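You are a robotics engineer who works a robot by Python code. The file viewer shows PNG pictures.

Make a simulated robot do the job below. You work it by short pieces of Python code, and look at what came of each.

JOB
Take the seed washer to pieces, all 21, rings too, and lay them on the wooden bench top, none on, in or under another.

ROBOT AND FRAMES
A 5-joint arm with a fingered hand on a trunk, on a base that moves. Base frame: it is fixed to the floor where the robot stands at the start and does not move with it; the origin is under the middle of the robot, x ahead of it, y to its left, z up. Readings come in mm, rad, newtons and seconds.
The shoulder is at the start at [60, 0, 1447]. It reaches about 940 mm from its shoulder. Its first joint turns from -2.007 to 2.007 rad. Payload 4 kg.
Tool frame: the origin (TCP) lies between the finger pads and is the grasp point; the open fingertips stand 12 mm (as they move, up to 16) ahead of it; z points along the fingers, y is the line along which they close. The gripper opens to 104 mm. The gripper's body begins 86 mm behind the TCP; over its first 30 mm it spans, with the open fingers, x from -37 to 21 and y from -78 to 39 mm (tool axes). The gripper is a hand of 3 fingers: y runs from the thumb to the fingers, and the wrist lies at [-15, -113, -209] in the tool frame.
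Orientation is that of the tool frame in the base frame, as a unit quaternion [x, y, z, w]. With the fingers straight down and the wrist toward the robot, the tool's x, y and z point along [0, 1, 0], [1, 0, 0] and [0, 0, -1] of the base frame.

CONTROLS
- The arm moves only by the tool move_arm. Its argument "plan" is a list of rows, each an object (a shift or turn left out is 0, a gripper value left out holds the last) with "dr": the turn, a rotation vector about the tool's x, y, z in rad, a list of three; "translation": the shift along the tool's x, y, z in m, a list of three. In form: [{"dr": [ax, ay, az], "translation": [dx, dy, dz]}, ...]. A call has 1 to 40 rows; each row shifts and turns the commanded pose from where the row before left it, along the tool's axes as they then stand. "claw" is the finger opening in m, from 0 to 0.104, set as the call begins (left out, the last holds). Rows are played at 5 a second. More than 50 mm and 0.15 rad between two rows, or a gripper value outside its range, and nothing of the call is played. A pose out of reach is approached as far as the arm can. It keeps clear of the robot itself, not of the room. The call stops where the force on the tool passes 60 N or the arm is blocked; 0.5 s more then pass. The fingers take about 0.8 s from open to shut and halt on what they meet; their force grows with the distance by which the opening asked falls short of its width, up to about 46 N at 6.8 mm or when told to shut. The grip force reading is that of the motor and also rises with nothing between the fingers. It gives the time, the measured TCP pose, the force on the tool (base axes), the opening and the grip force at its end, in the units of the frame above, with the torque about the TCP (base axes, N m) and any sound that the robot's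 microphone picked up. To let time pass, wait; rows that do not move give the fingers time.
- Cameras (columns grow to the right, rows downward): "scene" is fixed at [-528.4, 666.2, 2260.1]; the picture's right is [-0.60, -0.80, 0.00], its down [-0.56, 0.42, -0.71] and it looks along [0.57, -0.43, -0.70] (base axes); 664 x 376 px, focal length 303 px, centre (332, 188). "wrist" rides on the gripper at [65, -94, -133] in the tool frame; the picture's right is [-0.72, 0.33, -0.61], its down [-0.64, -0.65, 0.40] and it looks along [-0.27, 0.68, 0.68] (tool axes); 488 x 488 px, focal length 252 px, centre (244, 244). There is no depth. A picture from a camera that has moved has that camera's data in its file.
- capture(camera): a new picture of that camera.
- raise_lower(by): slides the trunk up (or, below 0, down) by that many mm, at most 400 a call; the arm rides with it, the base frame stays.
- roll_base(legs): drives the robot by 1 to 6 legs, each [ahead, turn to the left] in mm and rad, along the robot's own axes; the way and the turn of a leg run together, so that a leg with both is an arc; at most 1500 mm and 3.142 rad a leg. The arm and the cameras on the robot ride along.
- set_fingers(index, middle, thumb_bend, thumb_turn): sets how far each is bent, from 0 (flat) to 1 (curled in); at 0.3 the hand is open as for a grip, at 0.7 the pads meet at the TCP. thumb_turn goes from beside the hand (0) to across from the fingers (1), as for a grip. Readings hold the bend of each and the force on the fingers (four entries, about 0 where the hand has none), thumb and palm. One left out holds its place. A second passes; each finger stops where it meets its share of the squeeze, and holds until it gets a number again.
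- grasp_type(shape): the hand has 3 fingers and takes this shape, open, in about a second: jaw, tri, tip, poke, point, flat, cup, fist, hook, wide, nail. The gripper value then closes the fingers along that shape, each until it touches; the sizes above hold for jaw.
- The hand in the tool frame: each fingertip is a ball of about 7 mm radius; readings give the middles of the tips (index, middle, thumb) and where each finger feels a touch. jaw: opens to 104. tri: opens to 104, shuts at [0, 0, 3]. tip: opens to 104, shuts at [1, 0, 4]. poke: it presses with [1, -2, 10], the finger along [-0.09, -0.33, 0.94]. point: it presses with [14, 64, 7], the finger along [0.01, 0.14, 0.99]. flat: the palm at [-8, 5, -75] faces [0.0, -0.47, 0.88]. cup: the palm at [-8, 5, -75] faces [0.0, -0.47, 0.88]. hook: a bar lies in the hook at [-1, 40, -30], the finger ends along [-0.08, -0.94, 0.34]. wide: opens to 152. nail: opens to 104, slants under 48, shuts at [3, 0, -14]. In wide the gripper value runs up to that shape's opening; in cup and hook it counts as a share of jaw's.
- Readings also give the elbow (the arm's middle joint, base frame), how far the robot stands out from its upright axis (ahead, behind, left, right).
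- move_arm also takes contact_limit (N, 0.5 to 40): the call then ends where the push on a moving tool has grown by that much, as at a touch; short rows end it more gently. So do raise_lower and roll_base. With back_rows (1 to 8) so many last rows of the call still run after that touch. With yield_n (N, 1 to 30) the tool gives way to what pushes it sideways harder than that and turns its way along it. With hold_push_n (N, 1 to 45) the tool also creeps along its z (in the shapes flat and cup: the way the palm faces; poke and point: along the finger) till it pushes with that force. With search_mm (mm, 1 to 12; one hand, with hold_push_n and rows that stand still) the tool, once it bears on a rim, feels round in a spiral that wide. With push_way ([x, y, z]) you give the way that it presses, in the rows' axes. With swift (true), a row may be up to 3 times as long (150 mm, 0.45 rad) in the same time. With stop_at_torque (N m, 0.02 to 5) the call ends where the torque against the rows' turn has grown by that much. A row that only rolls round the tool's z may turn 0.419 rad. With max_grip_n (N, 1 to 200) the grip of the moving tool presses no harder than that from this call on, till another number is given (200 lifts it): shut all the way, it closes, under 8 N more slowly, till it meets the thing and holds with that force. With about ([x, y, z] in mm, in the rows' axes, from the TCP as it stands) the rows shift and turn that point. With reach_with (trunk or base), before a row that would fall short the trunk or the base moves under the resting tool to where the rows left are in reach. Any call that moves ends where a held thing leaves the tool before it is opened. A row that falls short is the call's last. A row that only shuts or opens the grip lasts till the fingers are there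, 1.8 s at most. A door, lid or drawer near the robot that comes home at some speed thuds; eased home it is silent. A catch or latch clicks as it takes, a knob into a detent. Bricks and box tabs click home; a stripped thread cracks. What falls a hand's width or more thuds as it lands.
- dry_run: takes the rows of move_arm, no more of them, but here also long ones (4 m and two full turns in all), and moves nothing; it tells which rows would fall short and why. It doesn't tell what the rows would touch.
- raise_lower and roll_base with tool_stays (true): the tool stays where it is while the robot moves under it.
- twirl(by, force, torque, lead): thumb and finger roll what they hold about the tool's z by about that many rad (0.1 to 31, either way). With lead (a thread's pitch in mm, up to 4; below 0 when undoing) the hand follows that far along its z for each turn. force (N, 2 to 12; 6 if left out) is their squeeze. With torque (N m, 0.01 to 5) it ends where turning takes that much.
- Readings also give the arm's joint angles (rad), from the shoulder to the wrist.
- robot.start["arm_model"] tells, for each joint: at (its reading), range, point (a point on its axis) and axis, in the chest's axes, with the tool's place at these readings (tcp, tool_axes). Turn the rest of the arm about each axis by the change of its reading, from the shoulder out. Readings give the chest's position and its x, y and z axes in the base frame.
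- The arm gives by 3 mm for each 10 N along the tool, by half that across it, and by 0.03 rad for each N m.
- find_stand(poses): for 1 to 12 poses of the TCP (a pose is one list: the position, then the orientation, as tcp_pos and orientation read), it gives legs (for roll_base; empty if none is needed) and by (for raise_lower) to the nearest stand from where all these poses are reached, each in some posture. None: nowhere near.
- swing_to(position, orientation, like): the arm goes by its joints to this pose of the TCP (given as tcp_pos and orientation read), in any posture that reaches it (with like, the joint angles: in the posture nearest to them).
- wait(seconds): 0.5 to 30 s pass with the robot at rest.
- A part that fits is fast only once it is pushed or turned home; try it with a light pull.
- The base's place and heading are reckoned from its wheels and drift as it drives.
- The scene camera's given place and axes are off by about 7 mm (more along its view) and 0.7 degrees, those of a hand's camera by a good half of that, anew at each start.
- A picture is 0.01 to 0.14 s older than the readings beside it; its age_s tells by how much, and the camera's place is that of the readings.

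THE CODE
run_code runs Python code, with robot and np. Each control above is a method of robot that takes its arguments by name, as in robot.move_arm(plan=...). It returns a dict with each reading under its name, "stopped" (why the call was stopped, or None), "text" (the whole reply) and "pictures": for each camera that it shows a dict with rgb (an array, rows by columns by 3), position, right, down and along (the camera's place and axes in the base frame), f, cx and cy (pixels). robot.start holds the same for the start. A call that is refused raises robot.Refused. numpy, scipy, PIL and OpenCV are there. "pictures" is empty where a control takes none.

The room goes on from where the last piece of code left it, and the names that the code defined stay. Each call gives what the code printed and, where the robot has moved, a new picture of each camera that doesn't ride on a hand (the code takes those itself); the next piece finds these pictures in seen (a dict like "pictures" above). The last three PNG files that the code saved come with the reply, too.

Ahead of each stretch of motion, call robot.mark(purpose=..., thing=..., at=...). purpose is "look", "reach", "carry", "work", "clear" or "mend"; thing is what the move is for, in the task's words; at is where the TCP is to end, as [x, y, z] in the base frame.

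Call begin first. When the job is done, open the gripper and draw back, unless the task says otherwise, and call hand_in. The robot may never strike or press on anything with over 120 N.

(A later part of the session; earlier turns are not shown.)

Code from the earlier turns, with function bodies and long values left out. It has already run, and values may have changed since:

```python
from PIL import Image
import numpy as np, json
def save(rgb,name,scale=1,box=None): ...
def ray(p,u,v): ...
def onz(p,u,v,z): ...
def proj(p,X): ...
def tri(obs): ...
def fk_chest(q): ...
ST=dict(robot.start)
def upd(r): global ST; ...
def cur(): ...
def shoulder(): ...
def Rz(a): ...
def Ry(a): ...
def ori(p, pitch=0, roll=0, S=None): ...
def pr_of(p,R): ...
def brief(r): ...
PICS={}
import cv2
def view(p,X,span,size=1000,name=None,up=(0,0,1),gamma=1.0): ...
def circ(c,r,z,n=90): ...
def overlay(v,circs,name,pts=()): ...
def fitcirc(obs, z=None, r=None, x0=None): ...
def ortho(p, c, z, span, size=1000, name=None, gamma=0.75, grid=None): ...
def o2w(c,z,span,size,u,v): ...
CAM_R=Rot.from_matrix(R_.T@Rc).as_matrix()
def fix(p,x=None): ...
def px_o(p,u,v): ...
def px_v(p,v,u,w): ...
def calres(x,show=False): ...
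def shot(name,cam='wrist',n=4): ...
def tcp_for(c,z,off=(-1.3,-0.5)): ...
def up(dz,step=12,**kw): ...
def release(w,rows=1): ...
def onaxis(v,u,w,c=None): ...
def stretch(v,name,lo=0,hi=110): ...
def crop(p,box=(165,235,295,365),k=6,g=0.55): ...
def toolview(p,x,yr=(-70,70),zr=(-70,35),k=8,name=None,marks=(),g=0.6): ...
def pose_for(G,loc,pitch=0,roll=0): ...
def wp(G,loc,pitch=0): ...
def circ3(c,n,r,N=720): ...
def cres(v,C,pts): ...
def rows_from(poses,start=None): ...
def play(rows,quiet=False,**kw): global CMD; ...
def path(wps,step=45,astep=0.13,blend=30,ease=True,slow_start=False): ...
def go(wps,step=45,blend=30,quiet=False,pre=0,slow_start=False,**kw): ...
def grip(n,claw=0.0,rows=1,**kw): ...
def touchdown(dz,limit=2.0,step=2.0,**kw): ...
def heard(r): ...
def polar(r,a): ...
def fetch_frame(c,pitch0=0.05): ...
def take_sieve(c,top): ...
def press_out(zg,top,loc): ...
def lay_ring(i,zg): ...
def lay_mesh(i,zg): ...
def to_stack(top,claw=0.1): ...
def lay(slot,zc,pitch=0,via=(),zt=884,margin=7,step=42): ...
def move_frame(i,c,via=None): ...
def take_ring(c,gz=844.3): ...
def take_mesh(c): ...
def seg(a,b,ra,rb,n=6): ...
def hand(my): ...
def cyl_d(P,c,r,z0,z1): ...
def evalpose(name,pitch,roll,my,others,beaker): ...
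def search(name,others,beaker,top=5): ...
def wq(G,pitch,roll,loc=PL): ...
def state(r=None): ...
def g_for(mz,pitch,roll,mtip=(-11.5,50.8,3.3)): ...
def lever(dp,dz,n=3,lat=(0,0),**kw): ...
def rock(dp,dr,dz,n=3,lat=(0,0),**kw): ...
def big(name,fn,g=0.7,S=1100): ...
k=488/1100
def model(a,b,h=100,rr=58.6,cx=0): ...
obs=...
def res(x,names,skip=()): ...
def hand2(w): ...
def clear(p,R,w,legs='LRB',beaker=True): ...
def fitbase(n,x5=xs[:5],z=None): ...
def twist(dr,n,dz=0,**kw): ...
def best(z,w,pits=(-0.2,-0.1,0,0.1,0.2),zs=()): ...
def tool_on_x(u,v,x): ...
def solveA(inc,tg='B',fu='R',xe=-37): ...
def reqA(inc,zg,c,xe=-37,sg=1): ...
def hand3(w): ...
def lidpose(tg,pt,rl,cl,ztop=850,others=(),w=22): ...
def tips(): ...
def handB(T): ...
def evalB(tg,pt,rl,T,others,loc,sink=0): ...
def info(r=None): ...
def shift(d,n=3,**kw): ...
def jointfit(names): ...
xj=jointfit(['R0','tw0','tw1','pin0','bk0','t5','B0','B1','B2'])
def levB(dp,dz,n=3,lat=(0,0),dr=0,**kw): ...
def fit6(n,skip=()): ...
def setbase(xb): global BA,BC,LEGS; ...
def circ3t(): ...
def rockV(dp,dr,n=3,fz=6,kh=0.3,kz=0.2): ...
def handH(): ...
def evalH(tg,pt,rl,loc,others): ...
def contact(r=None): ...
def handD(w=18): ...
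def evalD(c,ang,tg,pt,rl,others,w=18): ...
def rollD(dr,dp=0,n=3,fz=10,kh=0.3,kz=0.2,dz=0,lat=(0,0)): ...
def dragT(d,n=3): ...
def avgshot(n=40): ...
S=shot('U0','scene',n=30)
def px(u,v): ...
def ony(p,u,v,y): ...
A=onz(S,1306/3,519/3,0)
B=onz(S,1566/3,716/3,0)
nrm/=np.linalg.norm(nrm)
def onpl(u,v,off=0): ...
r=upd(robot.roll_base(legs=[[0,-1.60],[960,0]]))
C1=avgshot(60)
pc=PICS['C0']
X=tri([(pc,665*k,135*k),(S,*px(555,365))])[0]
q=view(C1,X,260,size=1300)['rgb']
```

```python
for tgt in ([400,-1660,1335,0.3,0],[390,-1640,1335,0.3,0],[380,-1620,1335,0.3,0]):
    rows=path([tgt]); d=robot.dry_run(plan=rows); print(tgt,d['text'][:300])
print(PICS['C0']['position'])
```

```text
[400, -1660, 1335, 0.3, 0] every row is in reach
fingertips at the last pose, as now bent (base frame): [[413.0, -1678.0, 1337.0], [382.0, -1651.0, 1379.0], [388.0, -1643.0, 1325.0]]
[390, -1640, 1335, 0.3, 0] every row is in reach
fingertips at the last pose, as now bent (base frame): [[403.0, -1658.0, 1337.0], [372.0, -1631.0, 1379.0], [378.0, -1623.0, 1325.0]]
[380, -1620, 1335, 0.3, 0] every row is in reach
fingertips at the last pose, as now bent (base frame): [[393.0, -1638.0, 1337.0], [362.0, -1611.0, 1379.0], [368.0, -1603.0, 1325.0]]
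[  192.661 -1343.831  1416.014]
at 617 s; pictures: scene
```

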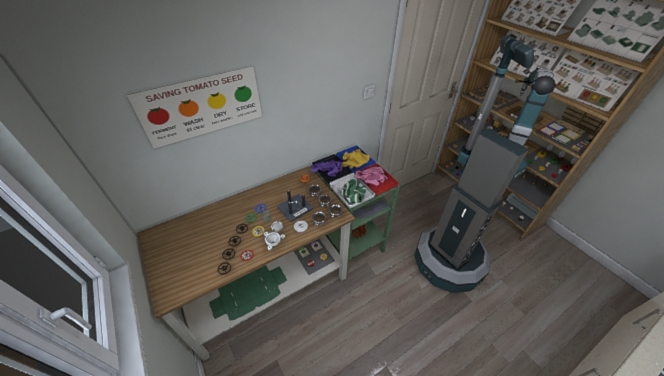

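```python
tgt=[425,-1685,1340,0.35,0]
print(robot.dry_run(plan=path([tgt]))['text'][:200])
robot.mark(purpose='look',thing="seed washer's instruction card",at=tgt[:3])
r=go([tgt])
C2=avgshot(60); PICS['C2']=C2; big('C2','c2.png')
print(C2['position'])
```

```text
every row is in reach
fingertips at the last pose, as now bent (base frame): [[438.0, -1703.0, 1343.0], [406.0, -1674.0, 1383.0], [413.0, -1668.0, 1329.0]]
{'time_s': 619.3, 'stopped': None, 'tcp_pos': [424.3, -1683.2, 1340.4], 'contact_force': [0.2, 0.4, 0.6], 'ft_torque': [0.01, 0.01, 0.06], 'gripper_width': 26.9, 'grip_force': 0.0, 'finger forces': [0.1, 0.0, 0.1, 0.0, 0.1, 0.0]}
   err [-0.7  1.8  0.4] tips [[1.5, 21.6, 5.3], [-9.3, -3.7, -46.4], [-0.4, -23.3, 2.7]] touch None 
[  395.964 -1534.045  1433.769]
at 619 s; pictures: scene, c2.png
```

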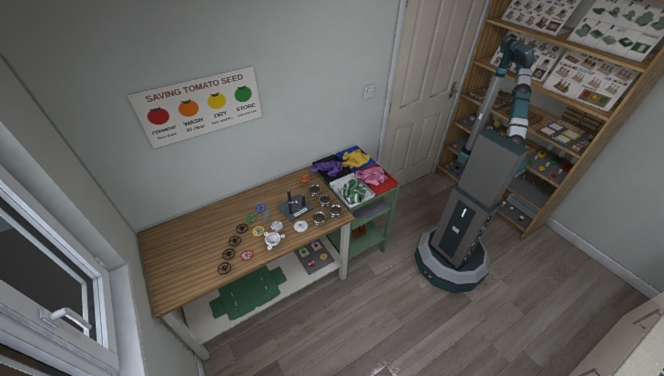

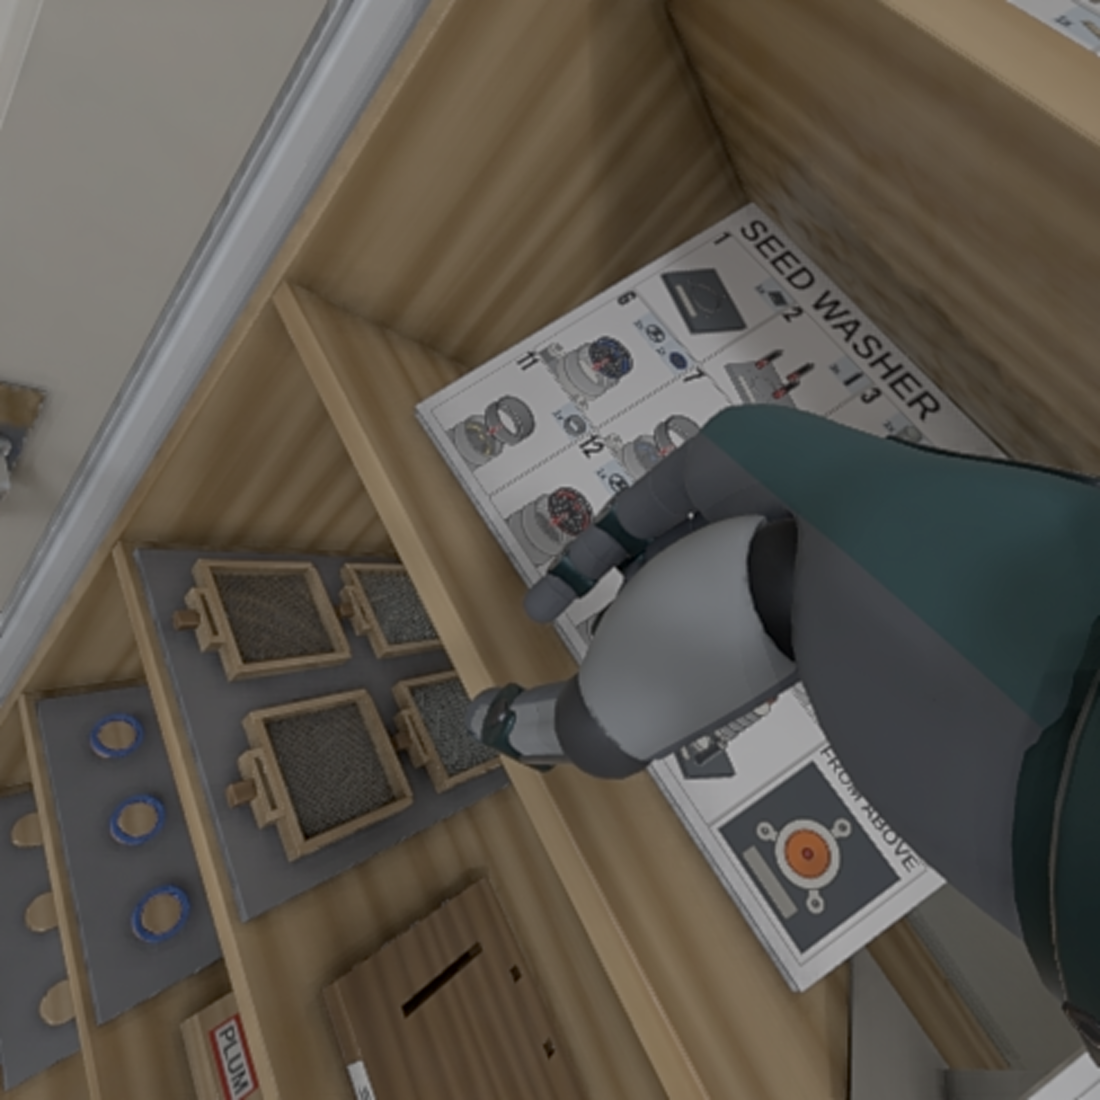

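```python
X2,e=tri([(C2,783*k,385*k),(C1,675*k,130*k)]); print(X2,e)
print(tri([(C2,705*k,301*k),(C1,625*k,70*k)]), tri([(C2,287*k,283*k),(C1,312*k,62*k)]), tri([(C2,416*k,407*k),(C1,418*k,163*k)]))
X=tri([(C2,770*k,335*k),(C1,668*k,95*k)])[0]
q=view(C2,X,190,size=1400)['rgb']
Image.fromarray((255*(np.clip(q/125,0,1))**0.8).astype(np.uint8)).save('c3.png')
```

```text
[  497.468 -1929.697  1453.441] [0.5, 0.5]
(array([  585.06 , -1944.812,  1453.577]), [0.1, 0.1]) (array([  756.038, -1802.542,  1255.987]), [0.5, 0.5]) (array([  635.479, -1844.149,  1266.601]), [0.3, 0.3])
at 619 s; pictures: c3.png
```

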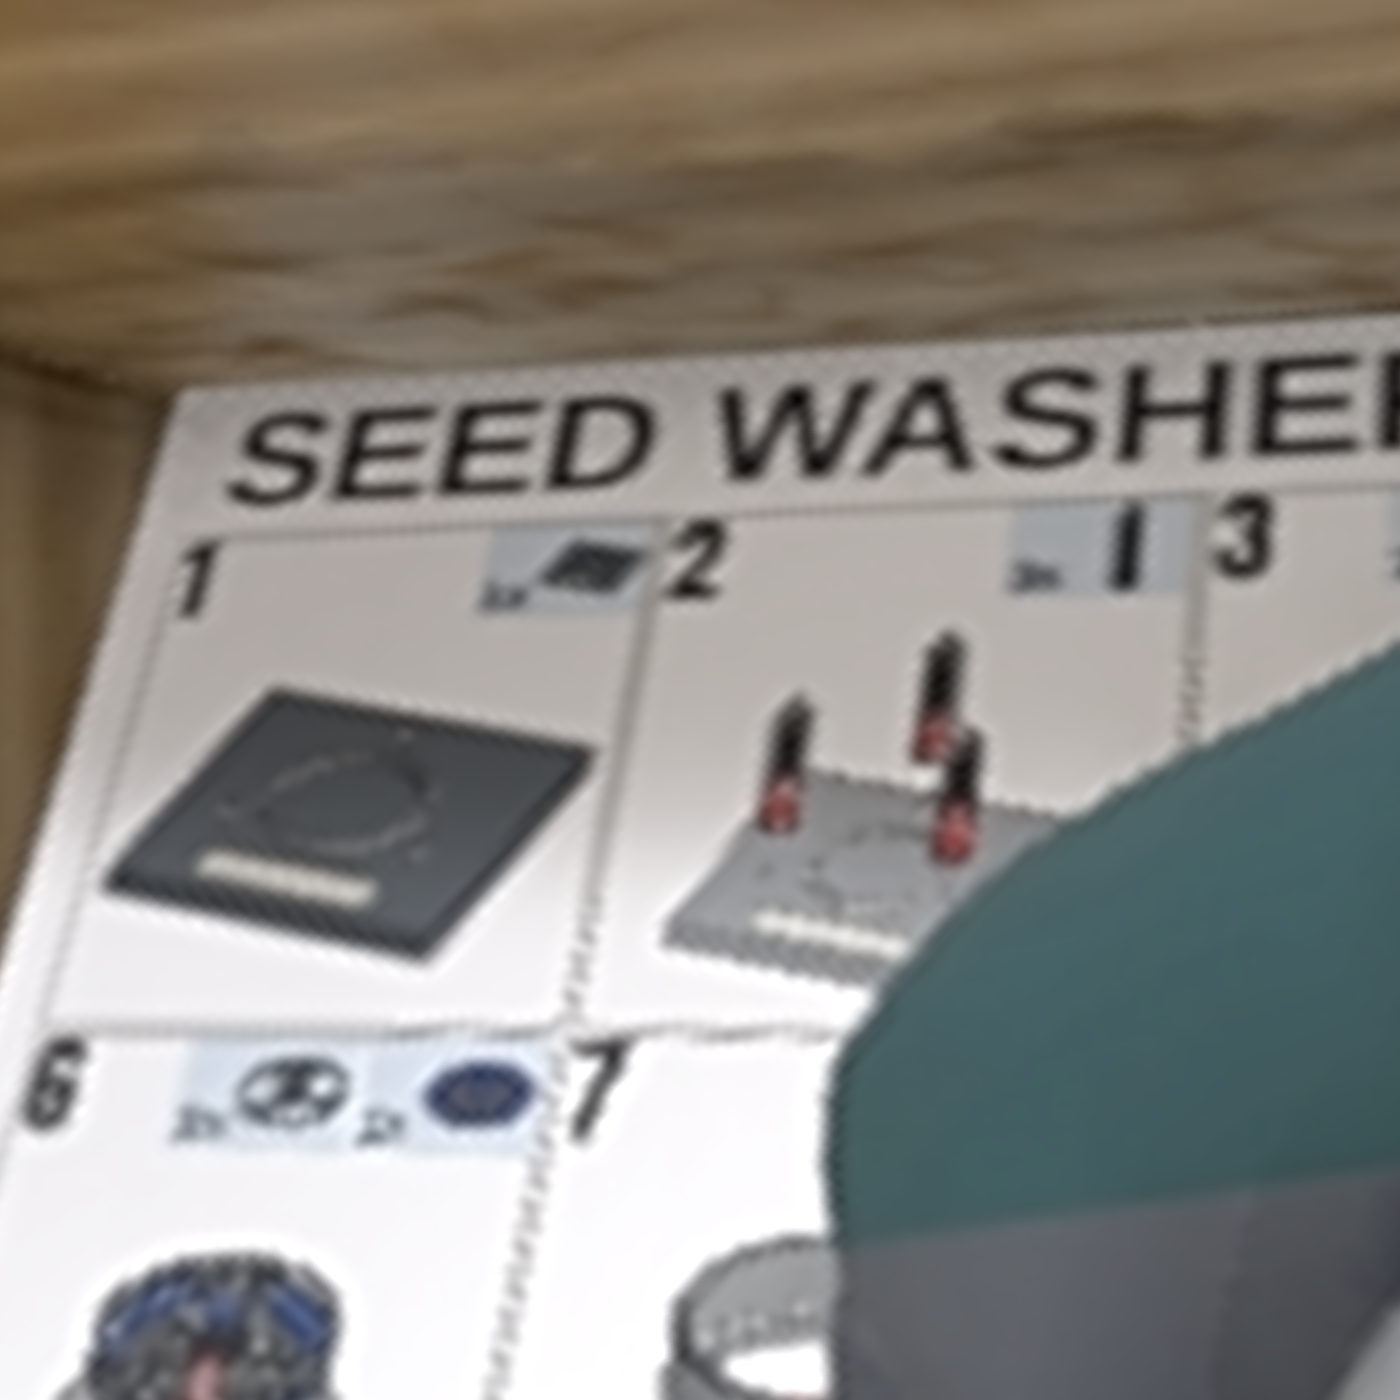

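```python
def red(q):
    r=q[...,0]-(q[...,1]+q[...,2])/2; return np.clip(r/r.max()*255,0,255).astype(np.uint8)
q=view(C2,X2+np.array([0,0,8]),60,size=800)['rgb']
X7=tri([(C2,492*k,432*k),(C1,470*k,178*k)])[0]; print(X7)
q2=view(C2,X7,50,size=800)['rgb']
a=np.hstack([(255*(np.clip(q/125,0,1))**0.8).astype(np.uint8),np.repeat(red(q)[...,None],3,2)])
b=np.hstack([(255*(np.clip(q2/150,0,1))**0.8).astype(np.uint8),np.repeat(red(q2)[...,None],3,2)])
Image.fromarray(np.vstack([a,b])).save('c4.png')
q=view(C2,(585,-1945,1453),75,size=1000)['rgb']
Image.fromarray((255*(np.clip((q-15)/60,0,1))**0.8).astype(np.uint8)).save('c5.png')
```

```text
[  588.671 -1860.066  1295.529]
at 619 s; pictures: c4.png, c5.png
```

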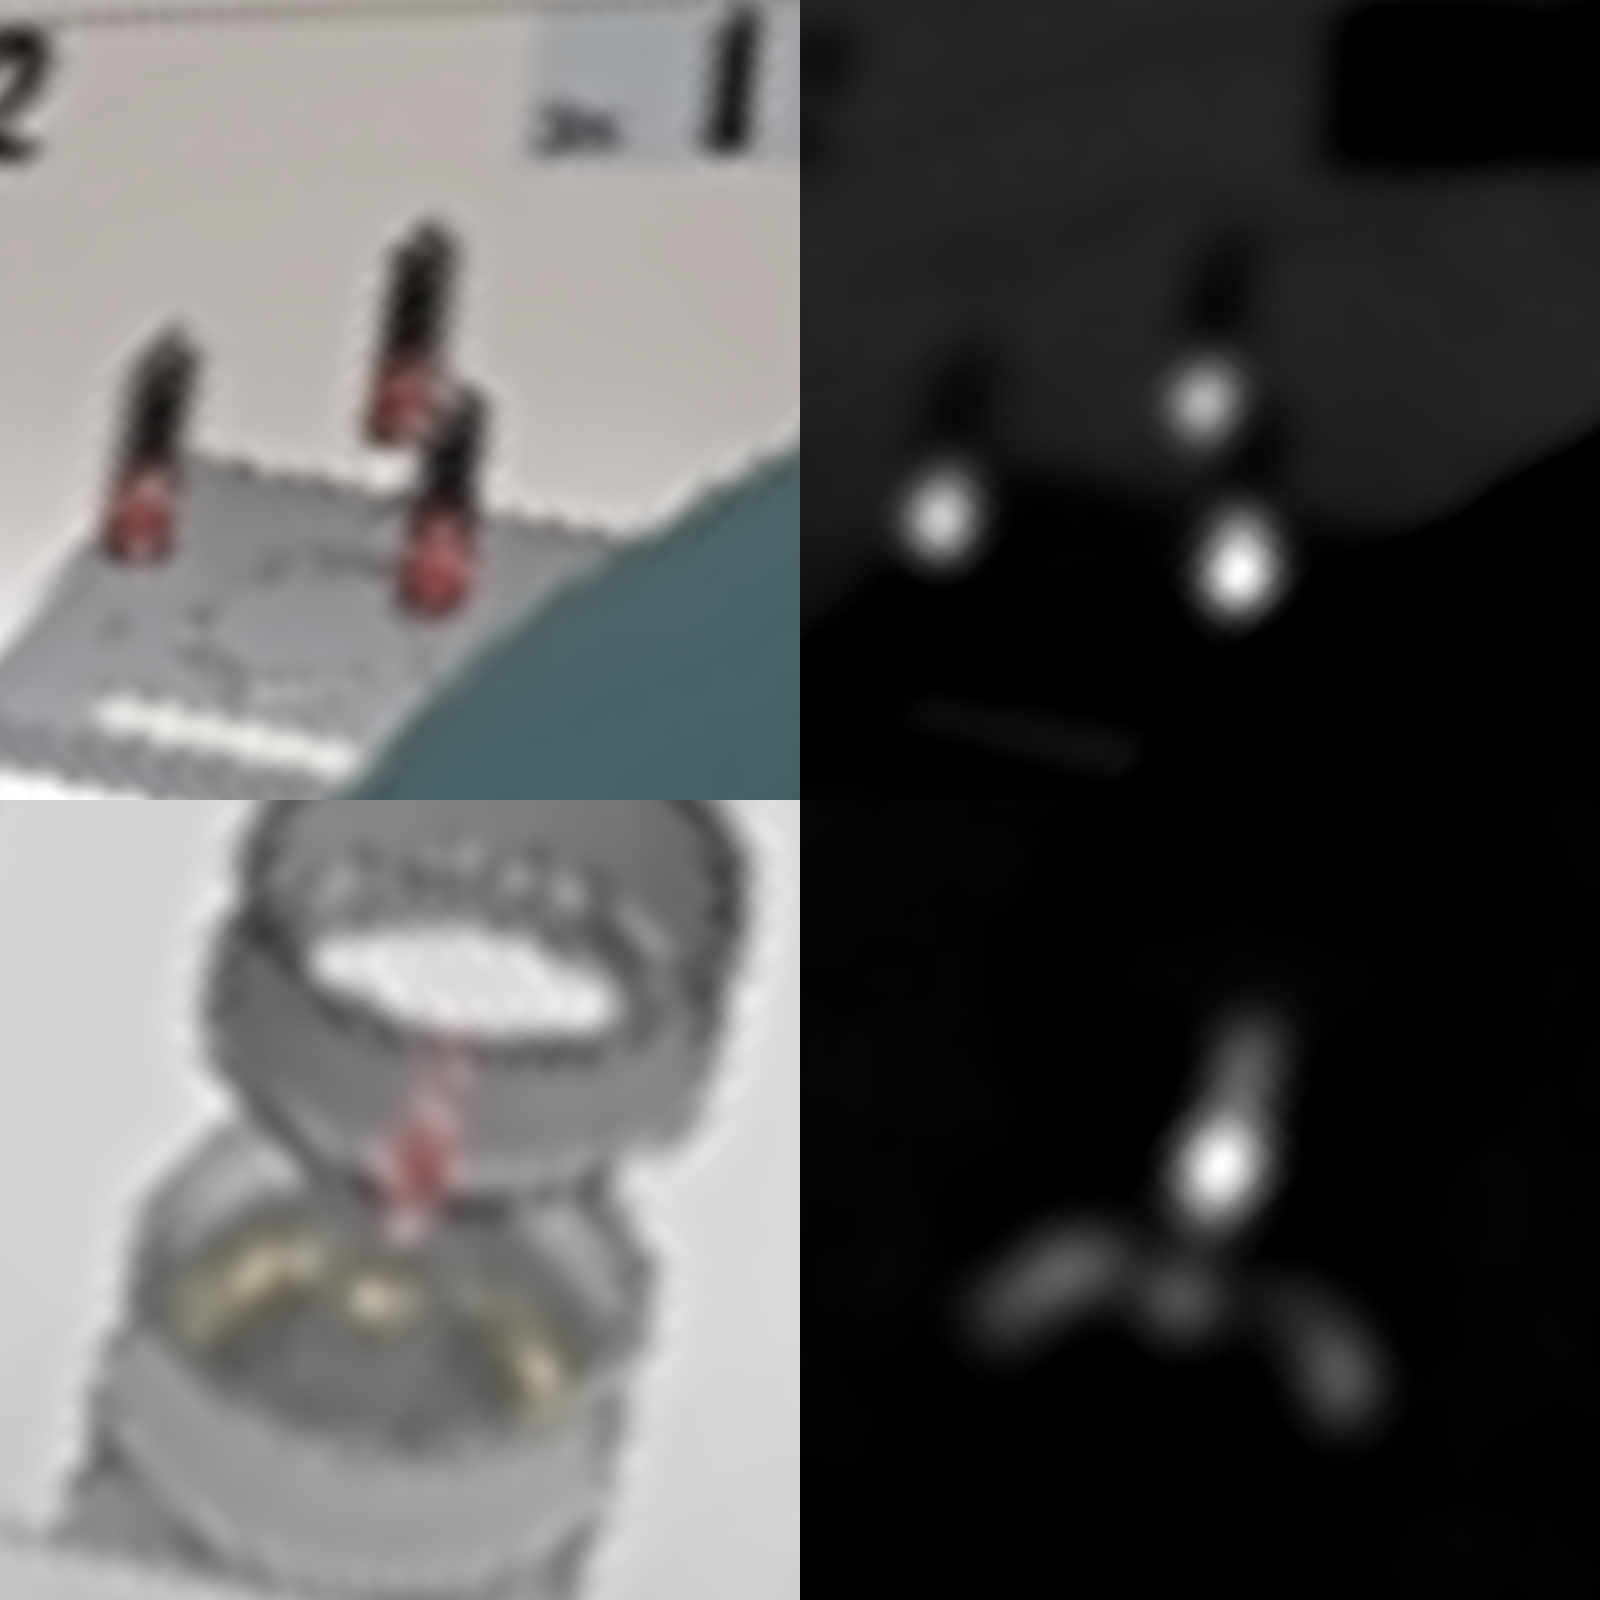

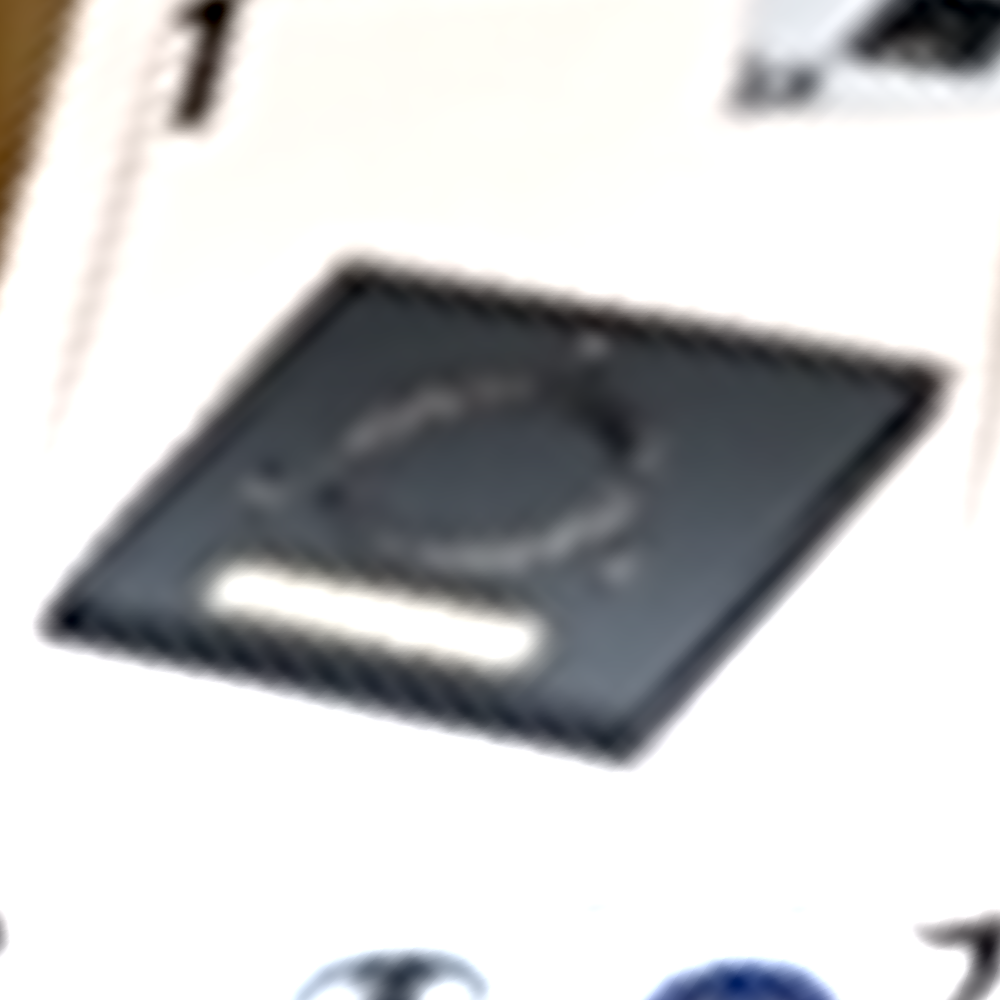

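```python
tgt=[-120,-1560,1300,0.1,0]
robot.mark(purpose='clear',thing="seed washer's instruction card",at=tgt[:3])
r=go([[200,-1600,1320,0.22,0],tgt],blend=150)
C3=avgshot(50); PICS['C3']=C3; big('C3','c6.png')
```

```text
{'time_s': 622.6, 'stopped': None, 'tcp_pos': [-121.3, -1559.2, 1300.5], 'contact_force': [-0.5, 0.0, -0.4], 'ft_torque': [-0.03, 0.01, 0.02], 'gripper_width': 26.9, 'grip_force': 0.0, 'finger forces': [0.0, 0.1, 0.1, 0.1, 0.0, 0.1]}
   err [-1.3  0.8  0.5] tips [[1.5, 21.6, 5.3], [-9.3, -3.7, -46.4], [-0.4, -23.3, 2.7]] touch None 
at 623 s; pictures: scene, c6.png
```

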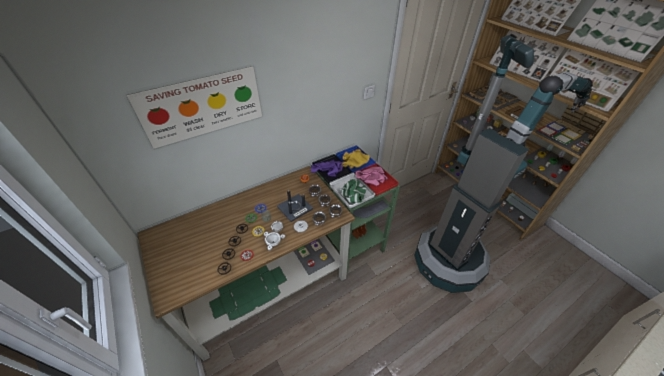

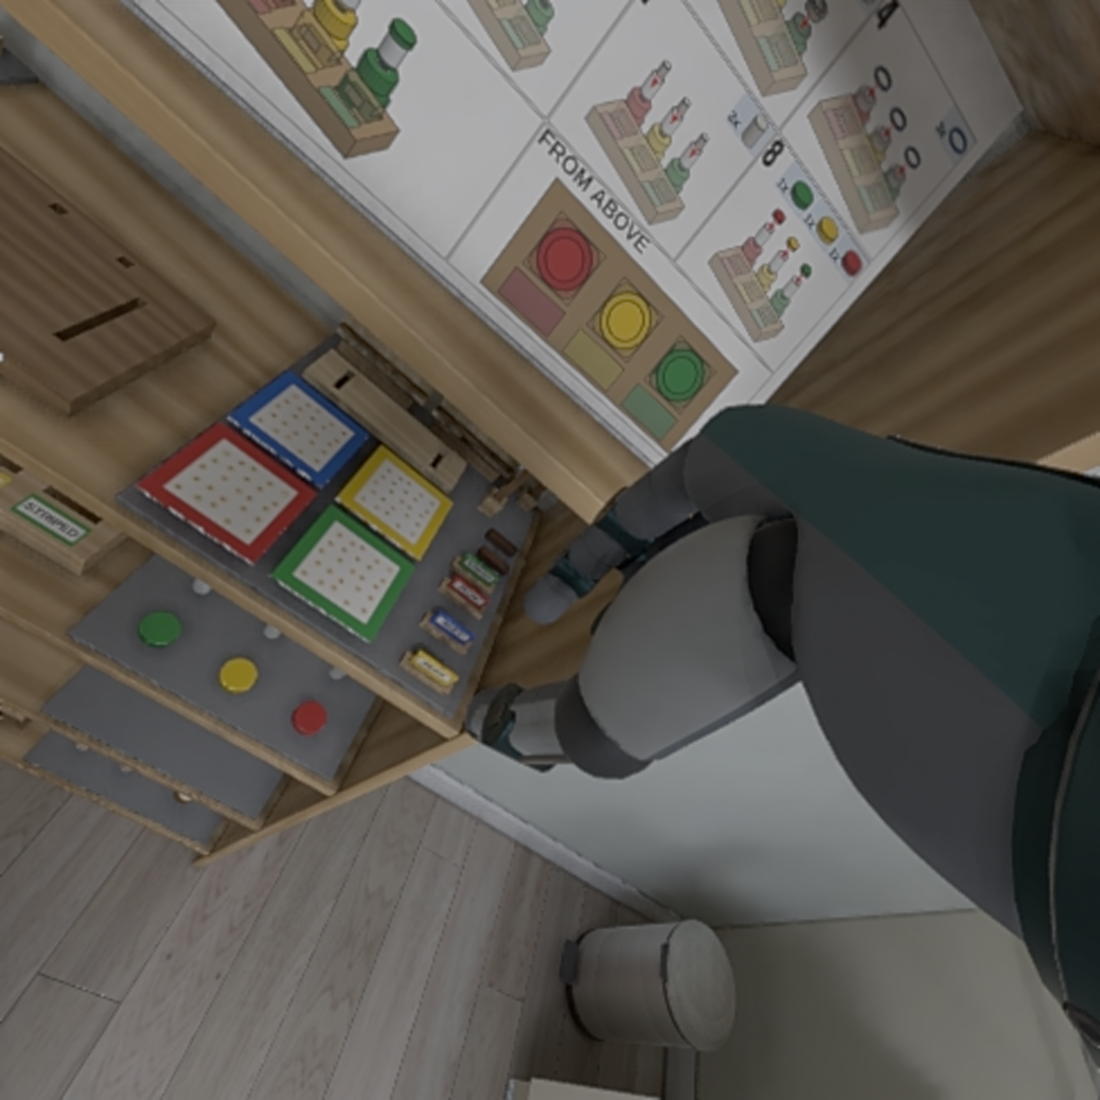

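```python
c=np.array(ST['robot x, y, heading']); a=c[2]+0.12
tgt=[c[0]+570*np.cos(a),c[1]+570*np.sin(a),1290,0.08,0]; print(tgt)
robot.mark(purpose='clear',thing="seed washer's instruction card",at=tgt[:3])
r=go([tgt])
C4=avgshot(50); PICS['C4']=C4; big('C4','c7.png')
```

```text
[np.float64(1.1038156192362365), np.float64(-1527.1405186645916), 1290, 0.08, 0]
{'time_s': 624.0, 'stopped': None, 'tcp_pos': [0.3, -1526.8, 1290.4], 'contact_force': [0.3, 0.1, -0.8], 'ft_torque': [-0.01, -0.02, 0.0], 'gripper_width': 26.9, 'grip_force': 0.0, 'finger forces': [0.1, 0.0, 0.0, 0.0, 0.1, 0.0]}
   err [-0.804  0.341  0.4  ] tips [[1.5, 21.6, 5.3], [-9.3, -3.7, -46.4], [-0.4, -23.3, 2.7]] touch None
at 624 s; pictures: scene, c7.png
```

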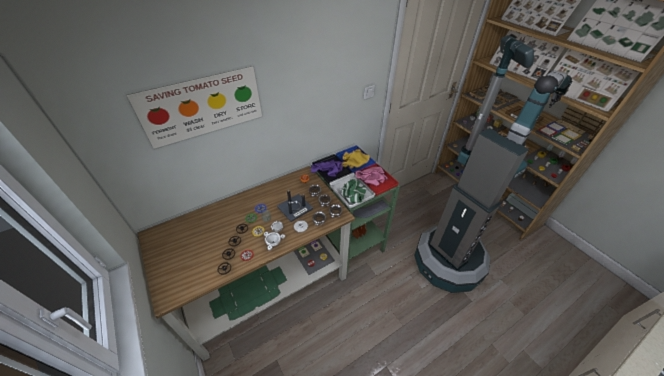

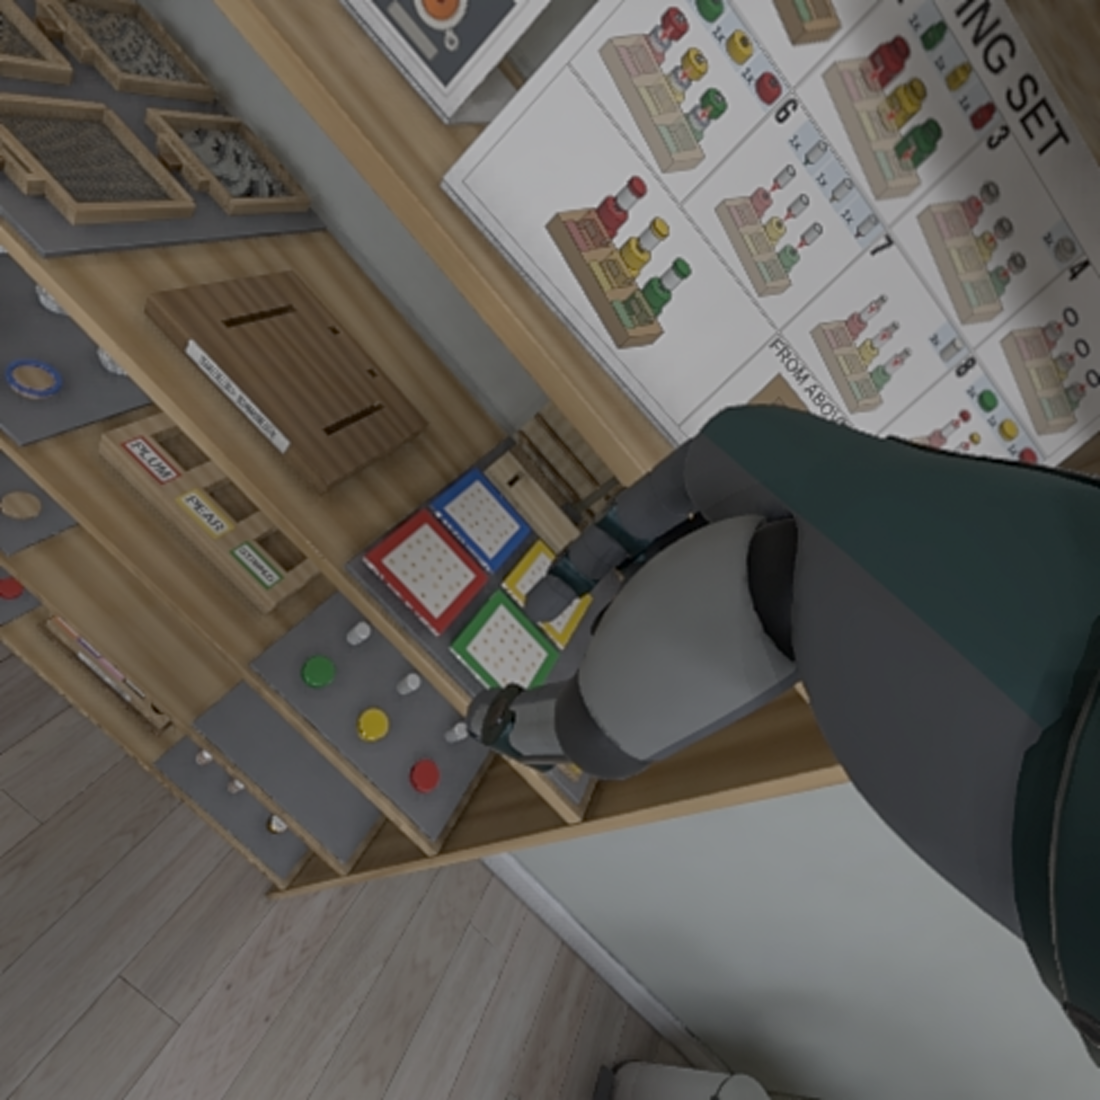

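```python
def pv(P,u,v,D,span,size=800,sc=150):
    o,d=ray(P,u*k,v*k); d=d/np.linalg.norm(d)
    q=view(P,o+d*D,span,size=size)['rgb']; return (255*(np.clip(q/sc,0,1))**0.85).astype(np.uint8)
Image.fromarray(np.vstack([np.hstack([pv(C4,685,75,500,110),pv(C4,900,100,520,110)]),np.hstack([pv(C4,780,205,500,100),pv(C4,985,240,520,100)])])).save('c8.png')
```

```text
at 624 s; pictures: c8.png
```

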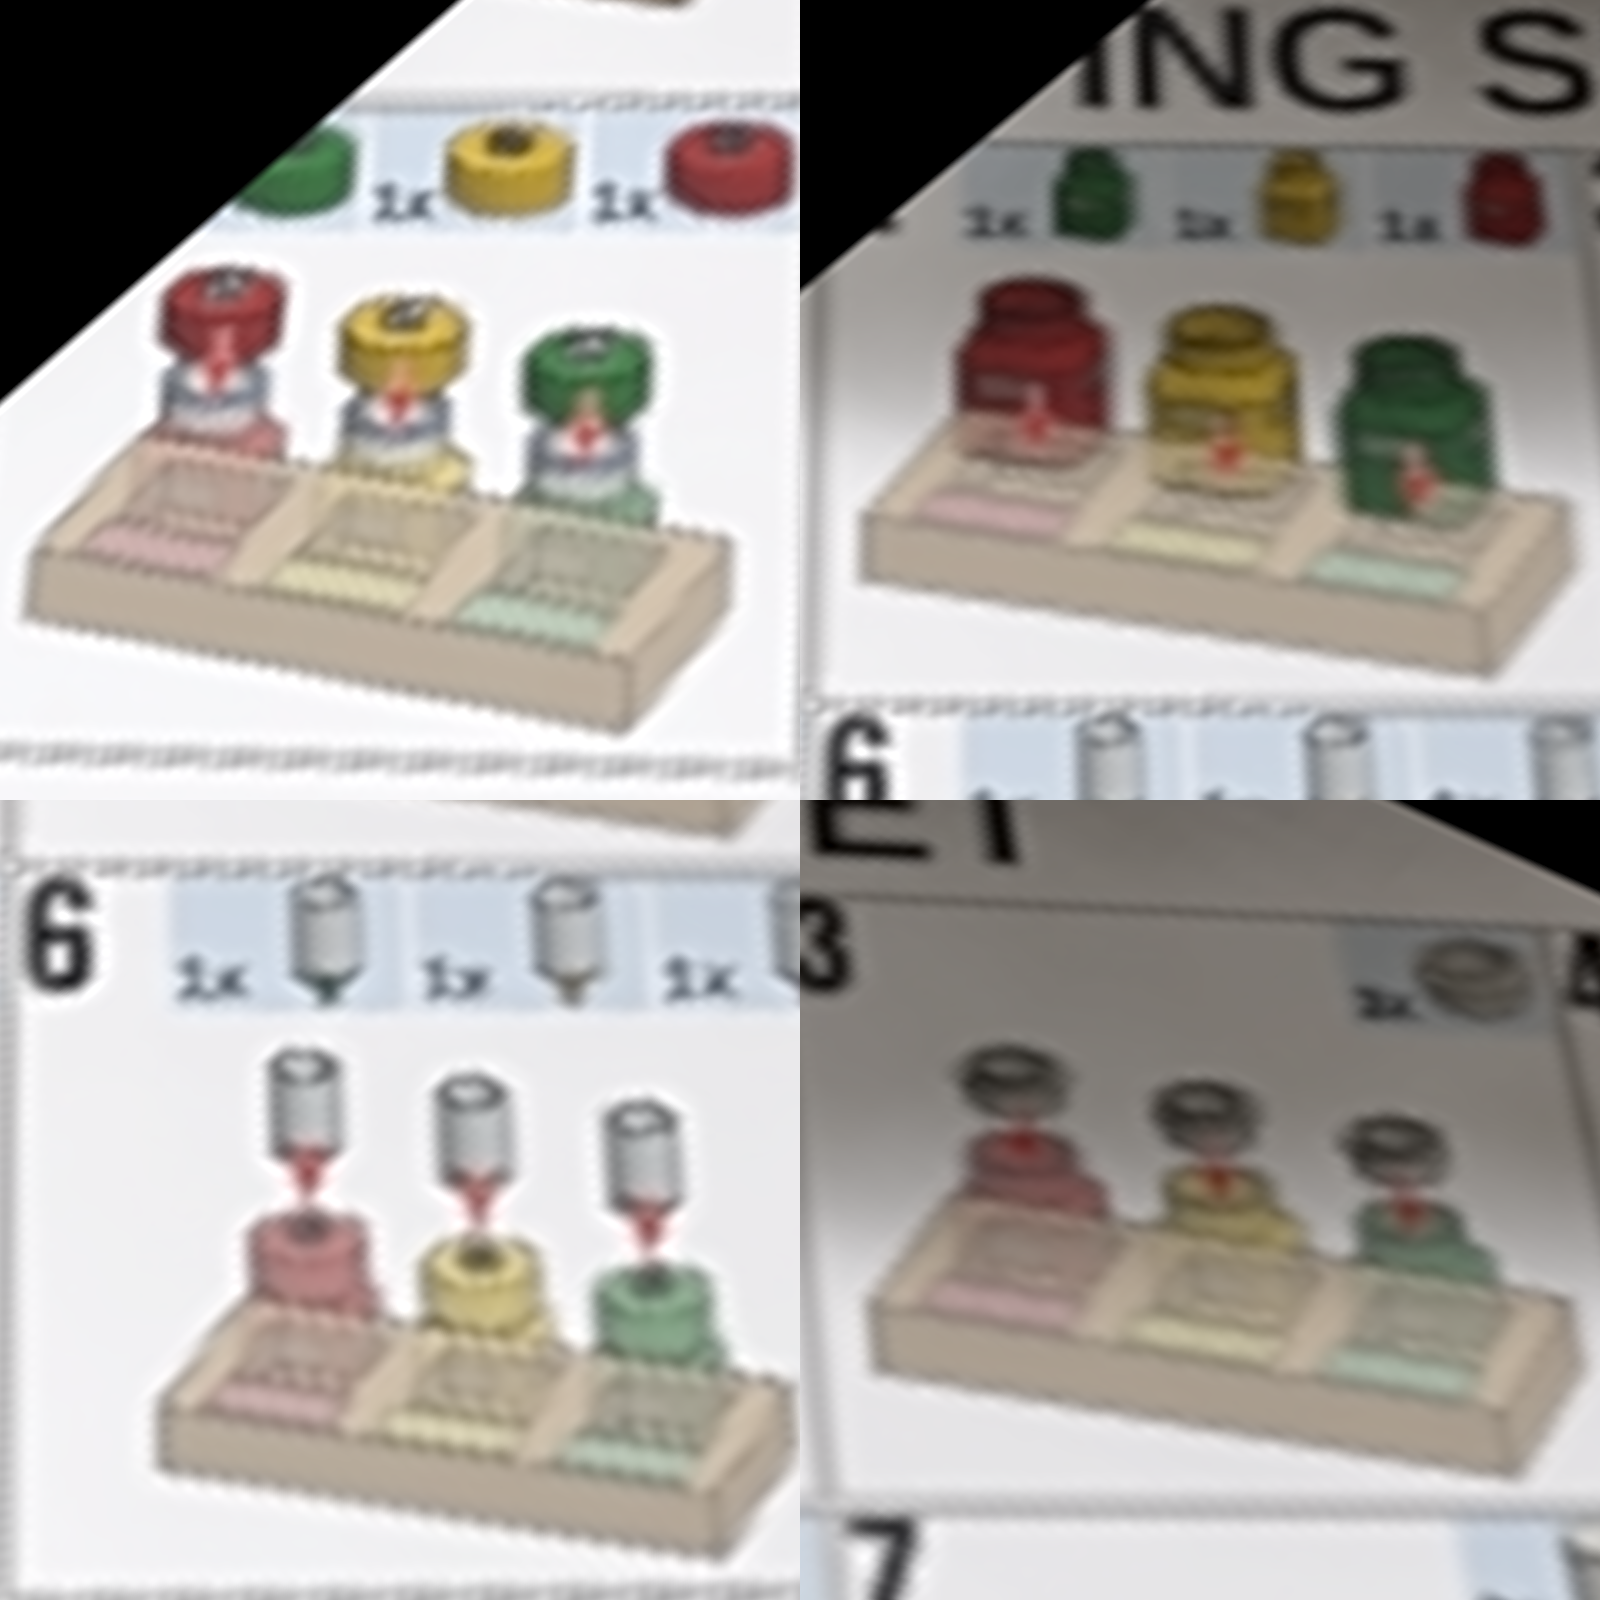

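```python
robot.mark(purpose='reach',thing='leg',at=[565,65,1290])
r=upd(robot.roll_base(legs=[[-955,0],[0,1.61]])); print(r['text'])
CMD=cur()
S2=shot('S2','scene',n=8); shot('W0','wrist',n=8); big('W0','w0.png')
```

```text
time_s: 632.9
tcp_pos: [576.9, 89.7, 1289.1]
orientation: [0.675, 0.737, 0.03, 0.028]
contact_force: [-0.8, -0.5, 0.2]
ft_torque: [0.0, 0.0, -0.01]
gripper_width: 26.9
grip_force: 0.0
shape: tip
bend: [0.58, 0.93, 0.6, 1.0]
finger forces: [0.0, 0.0, 0.1, 0.1, 0.0, 0.0]
fingertips: [[1.5, 21.6, 5.3], [-9.3, -3.7, -46.4], [-0.4, -23.3, 2.7]]
joint angles: [-0.113, -0.007, 0.0, 1.927, 0.0, 0.494, 0.002]
elbow: [104.3, 29.2, 1575.2]
trunk travel left (down, up): [-748.0, 242.0]
robot x, y, heading: [9.5, 30.7, -0.028]
stands out: [609.0, 286.0, 326.0, 326.0]
chest position: [9.1, 30.0, 1234.7]
chest axes: [[0.9997, -0.0246, 0.0001], [0.0246, 0.9997, -0.0002], [-0.0001, 0.0002, 1.0]]
at 633 s; pictures: scene, w0.png
```

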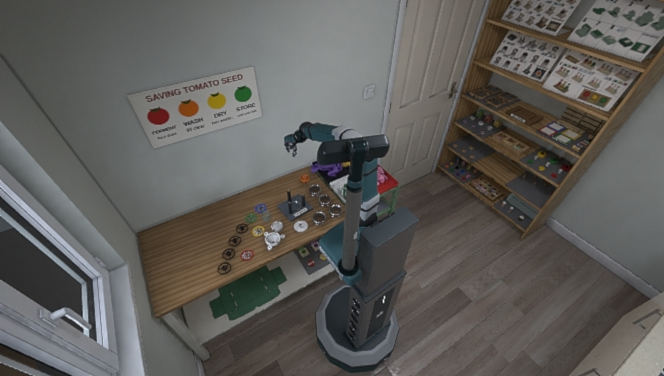

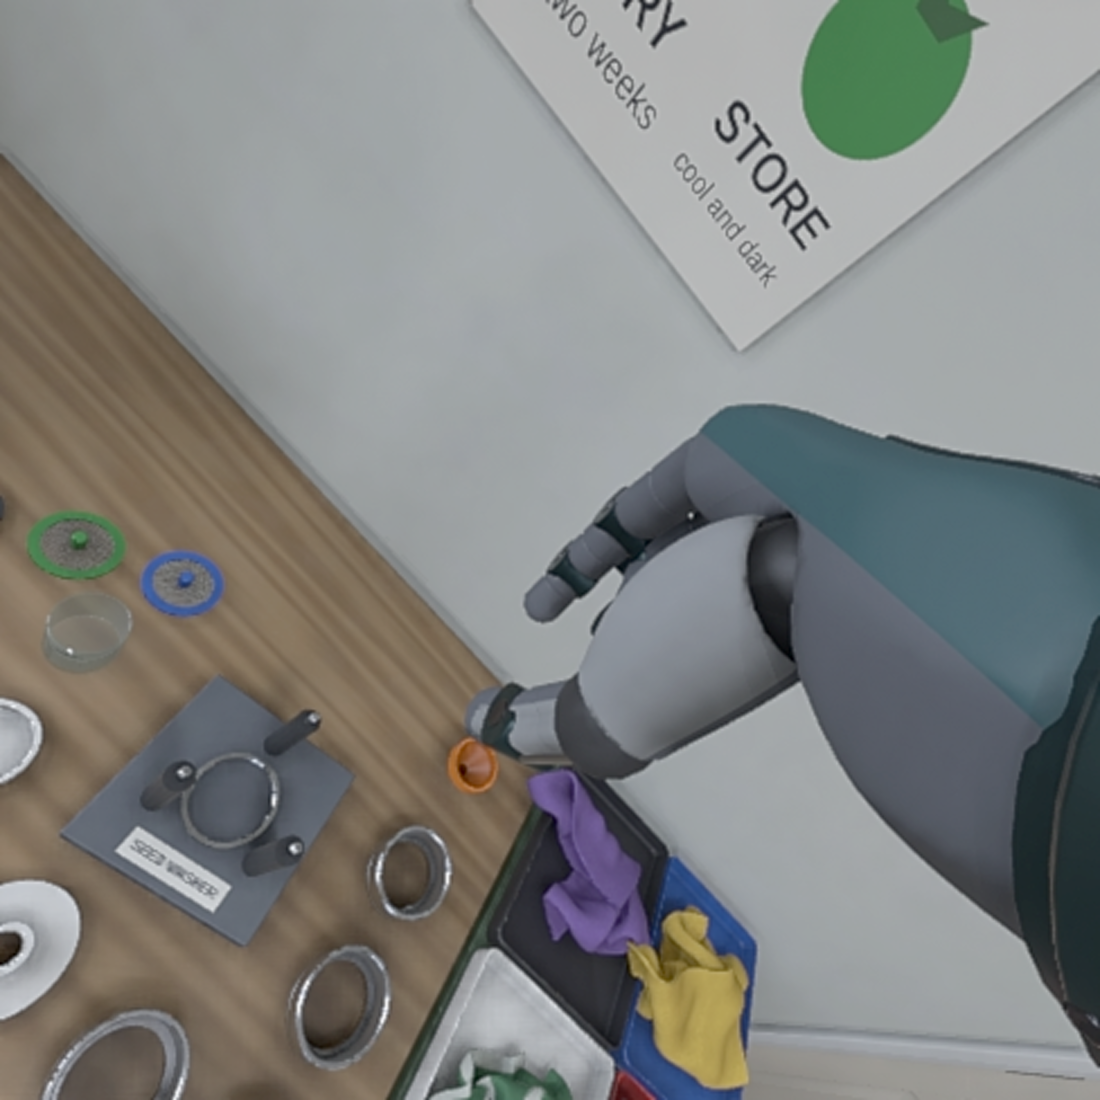

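```python
obs['W0']=dict(FL=(61,833),FR=(244,945),BL=(220,677),BR=(354,774),pL=(186,771),pR=(297,848),pB=(314,718))
xb=fitbase('W0',xj[:5]); setbase(xb)
for nm,(u,v,z) in dict(blue=(185,579,818),green=(79,540,818),fr1=(410,872,830),fr2=(341,1005,830),funnel=(473,765,846)).items(): print(nm,onz(PICS['W0'],u*k,v*k,z))
ims=[cv2.resize((255*(PICS[n]['rgb']/255.)**0.6).astype(np.uint8),(600,600),interpolation=cv2.INTER_CUBIC) for n in ['H0','H1','H2','H3','H4','H6']]
Image.fromarray(np.vstack([np.hstack(ims[:3]),np.hstack(ims[3:])])).save('w1.png')
```

```text
[623.492  76.934 828.781   0.038] [ 1.3 -0.7  0.9 -0.1 -1.  -2.   0.1  1.4 -1.1  1.3 -0.7  0.4  0.5 -0.4]
FL [542.826 155.794 828.781]
FR [548.962  -7.749 828.781]
BL [698.022 161.618 828.781]
BR [704.158  -1.926 828.781]
pL [592.82  125.066 926.861]
pR [596.514  26.639 926.861]
pB [679.91   79.051 926.861]
{'L': array([592.82 , 125.066]), 'R': array([596.514,  26.639]), 'B': array([679.91 ,  79.051])} [623.081  76.919] 0.037504174580113084
blue [752.989 252.704 818.   ]
green [717.555 335.833 818.   ]
fr1 [ 665.43  -105.406  830.   ]
fr2 [ 552.009 -106.411  830.   ]
funnel [ 788.006 -105.787  846.   ]
at 633 s; pictures: w1.png
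```

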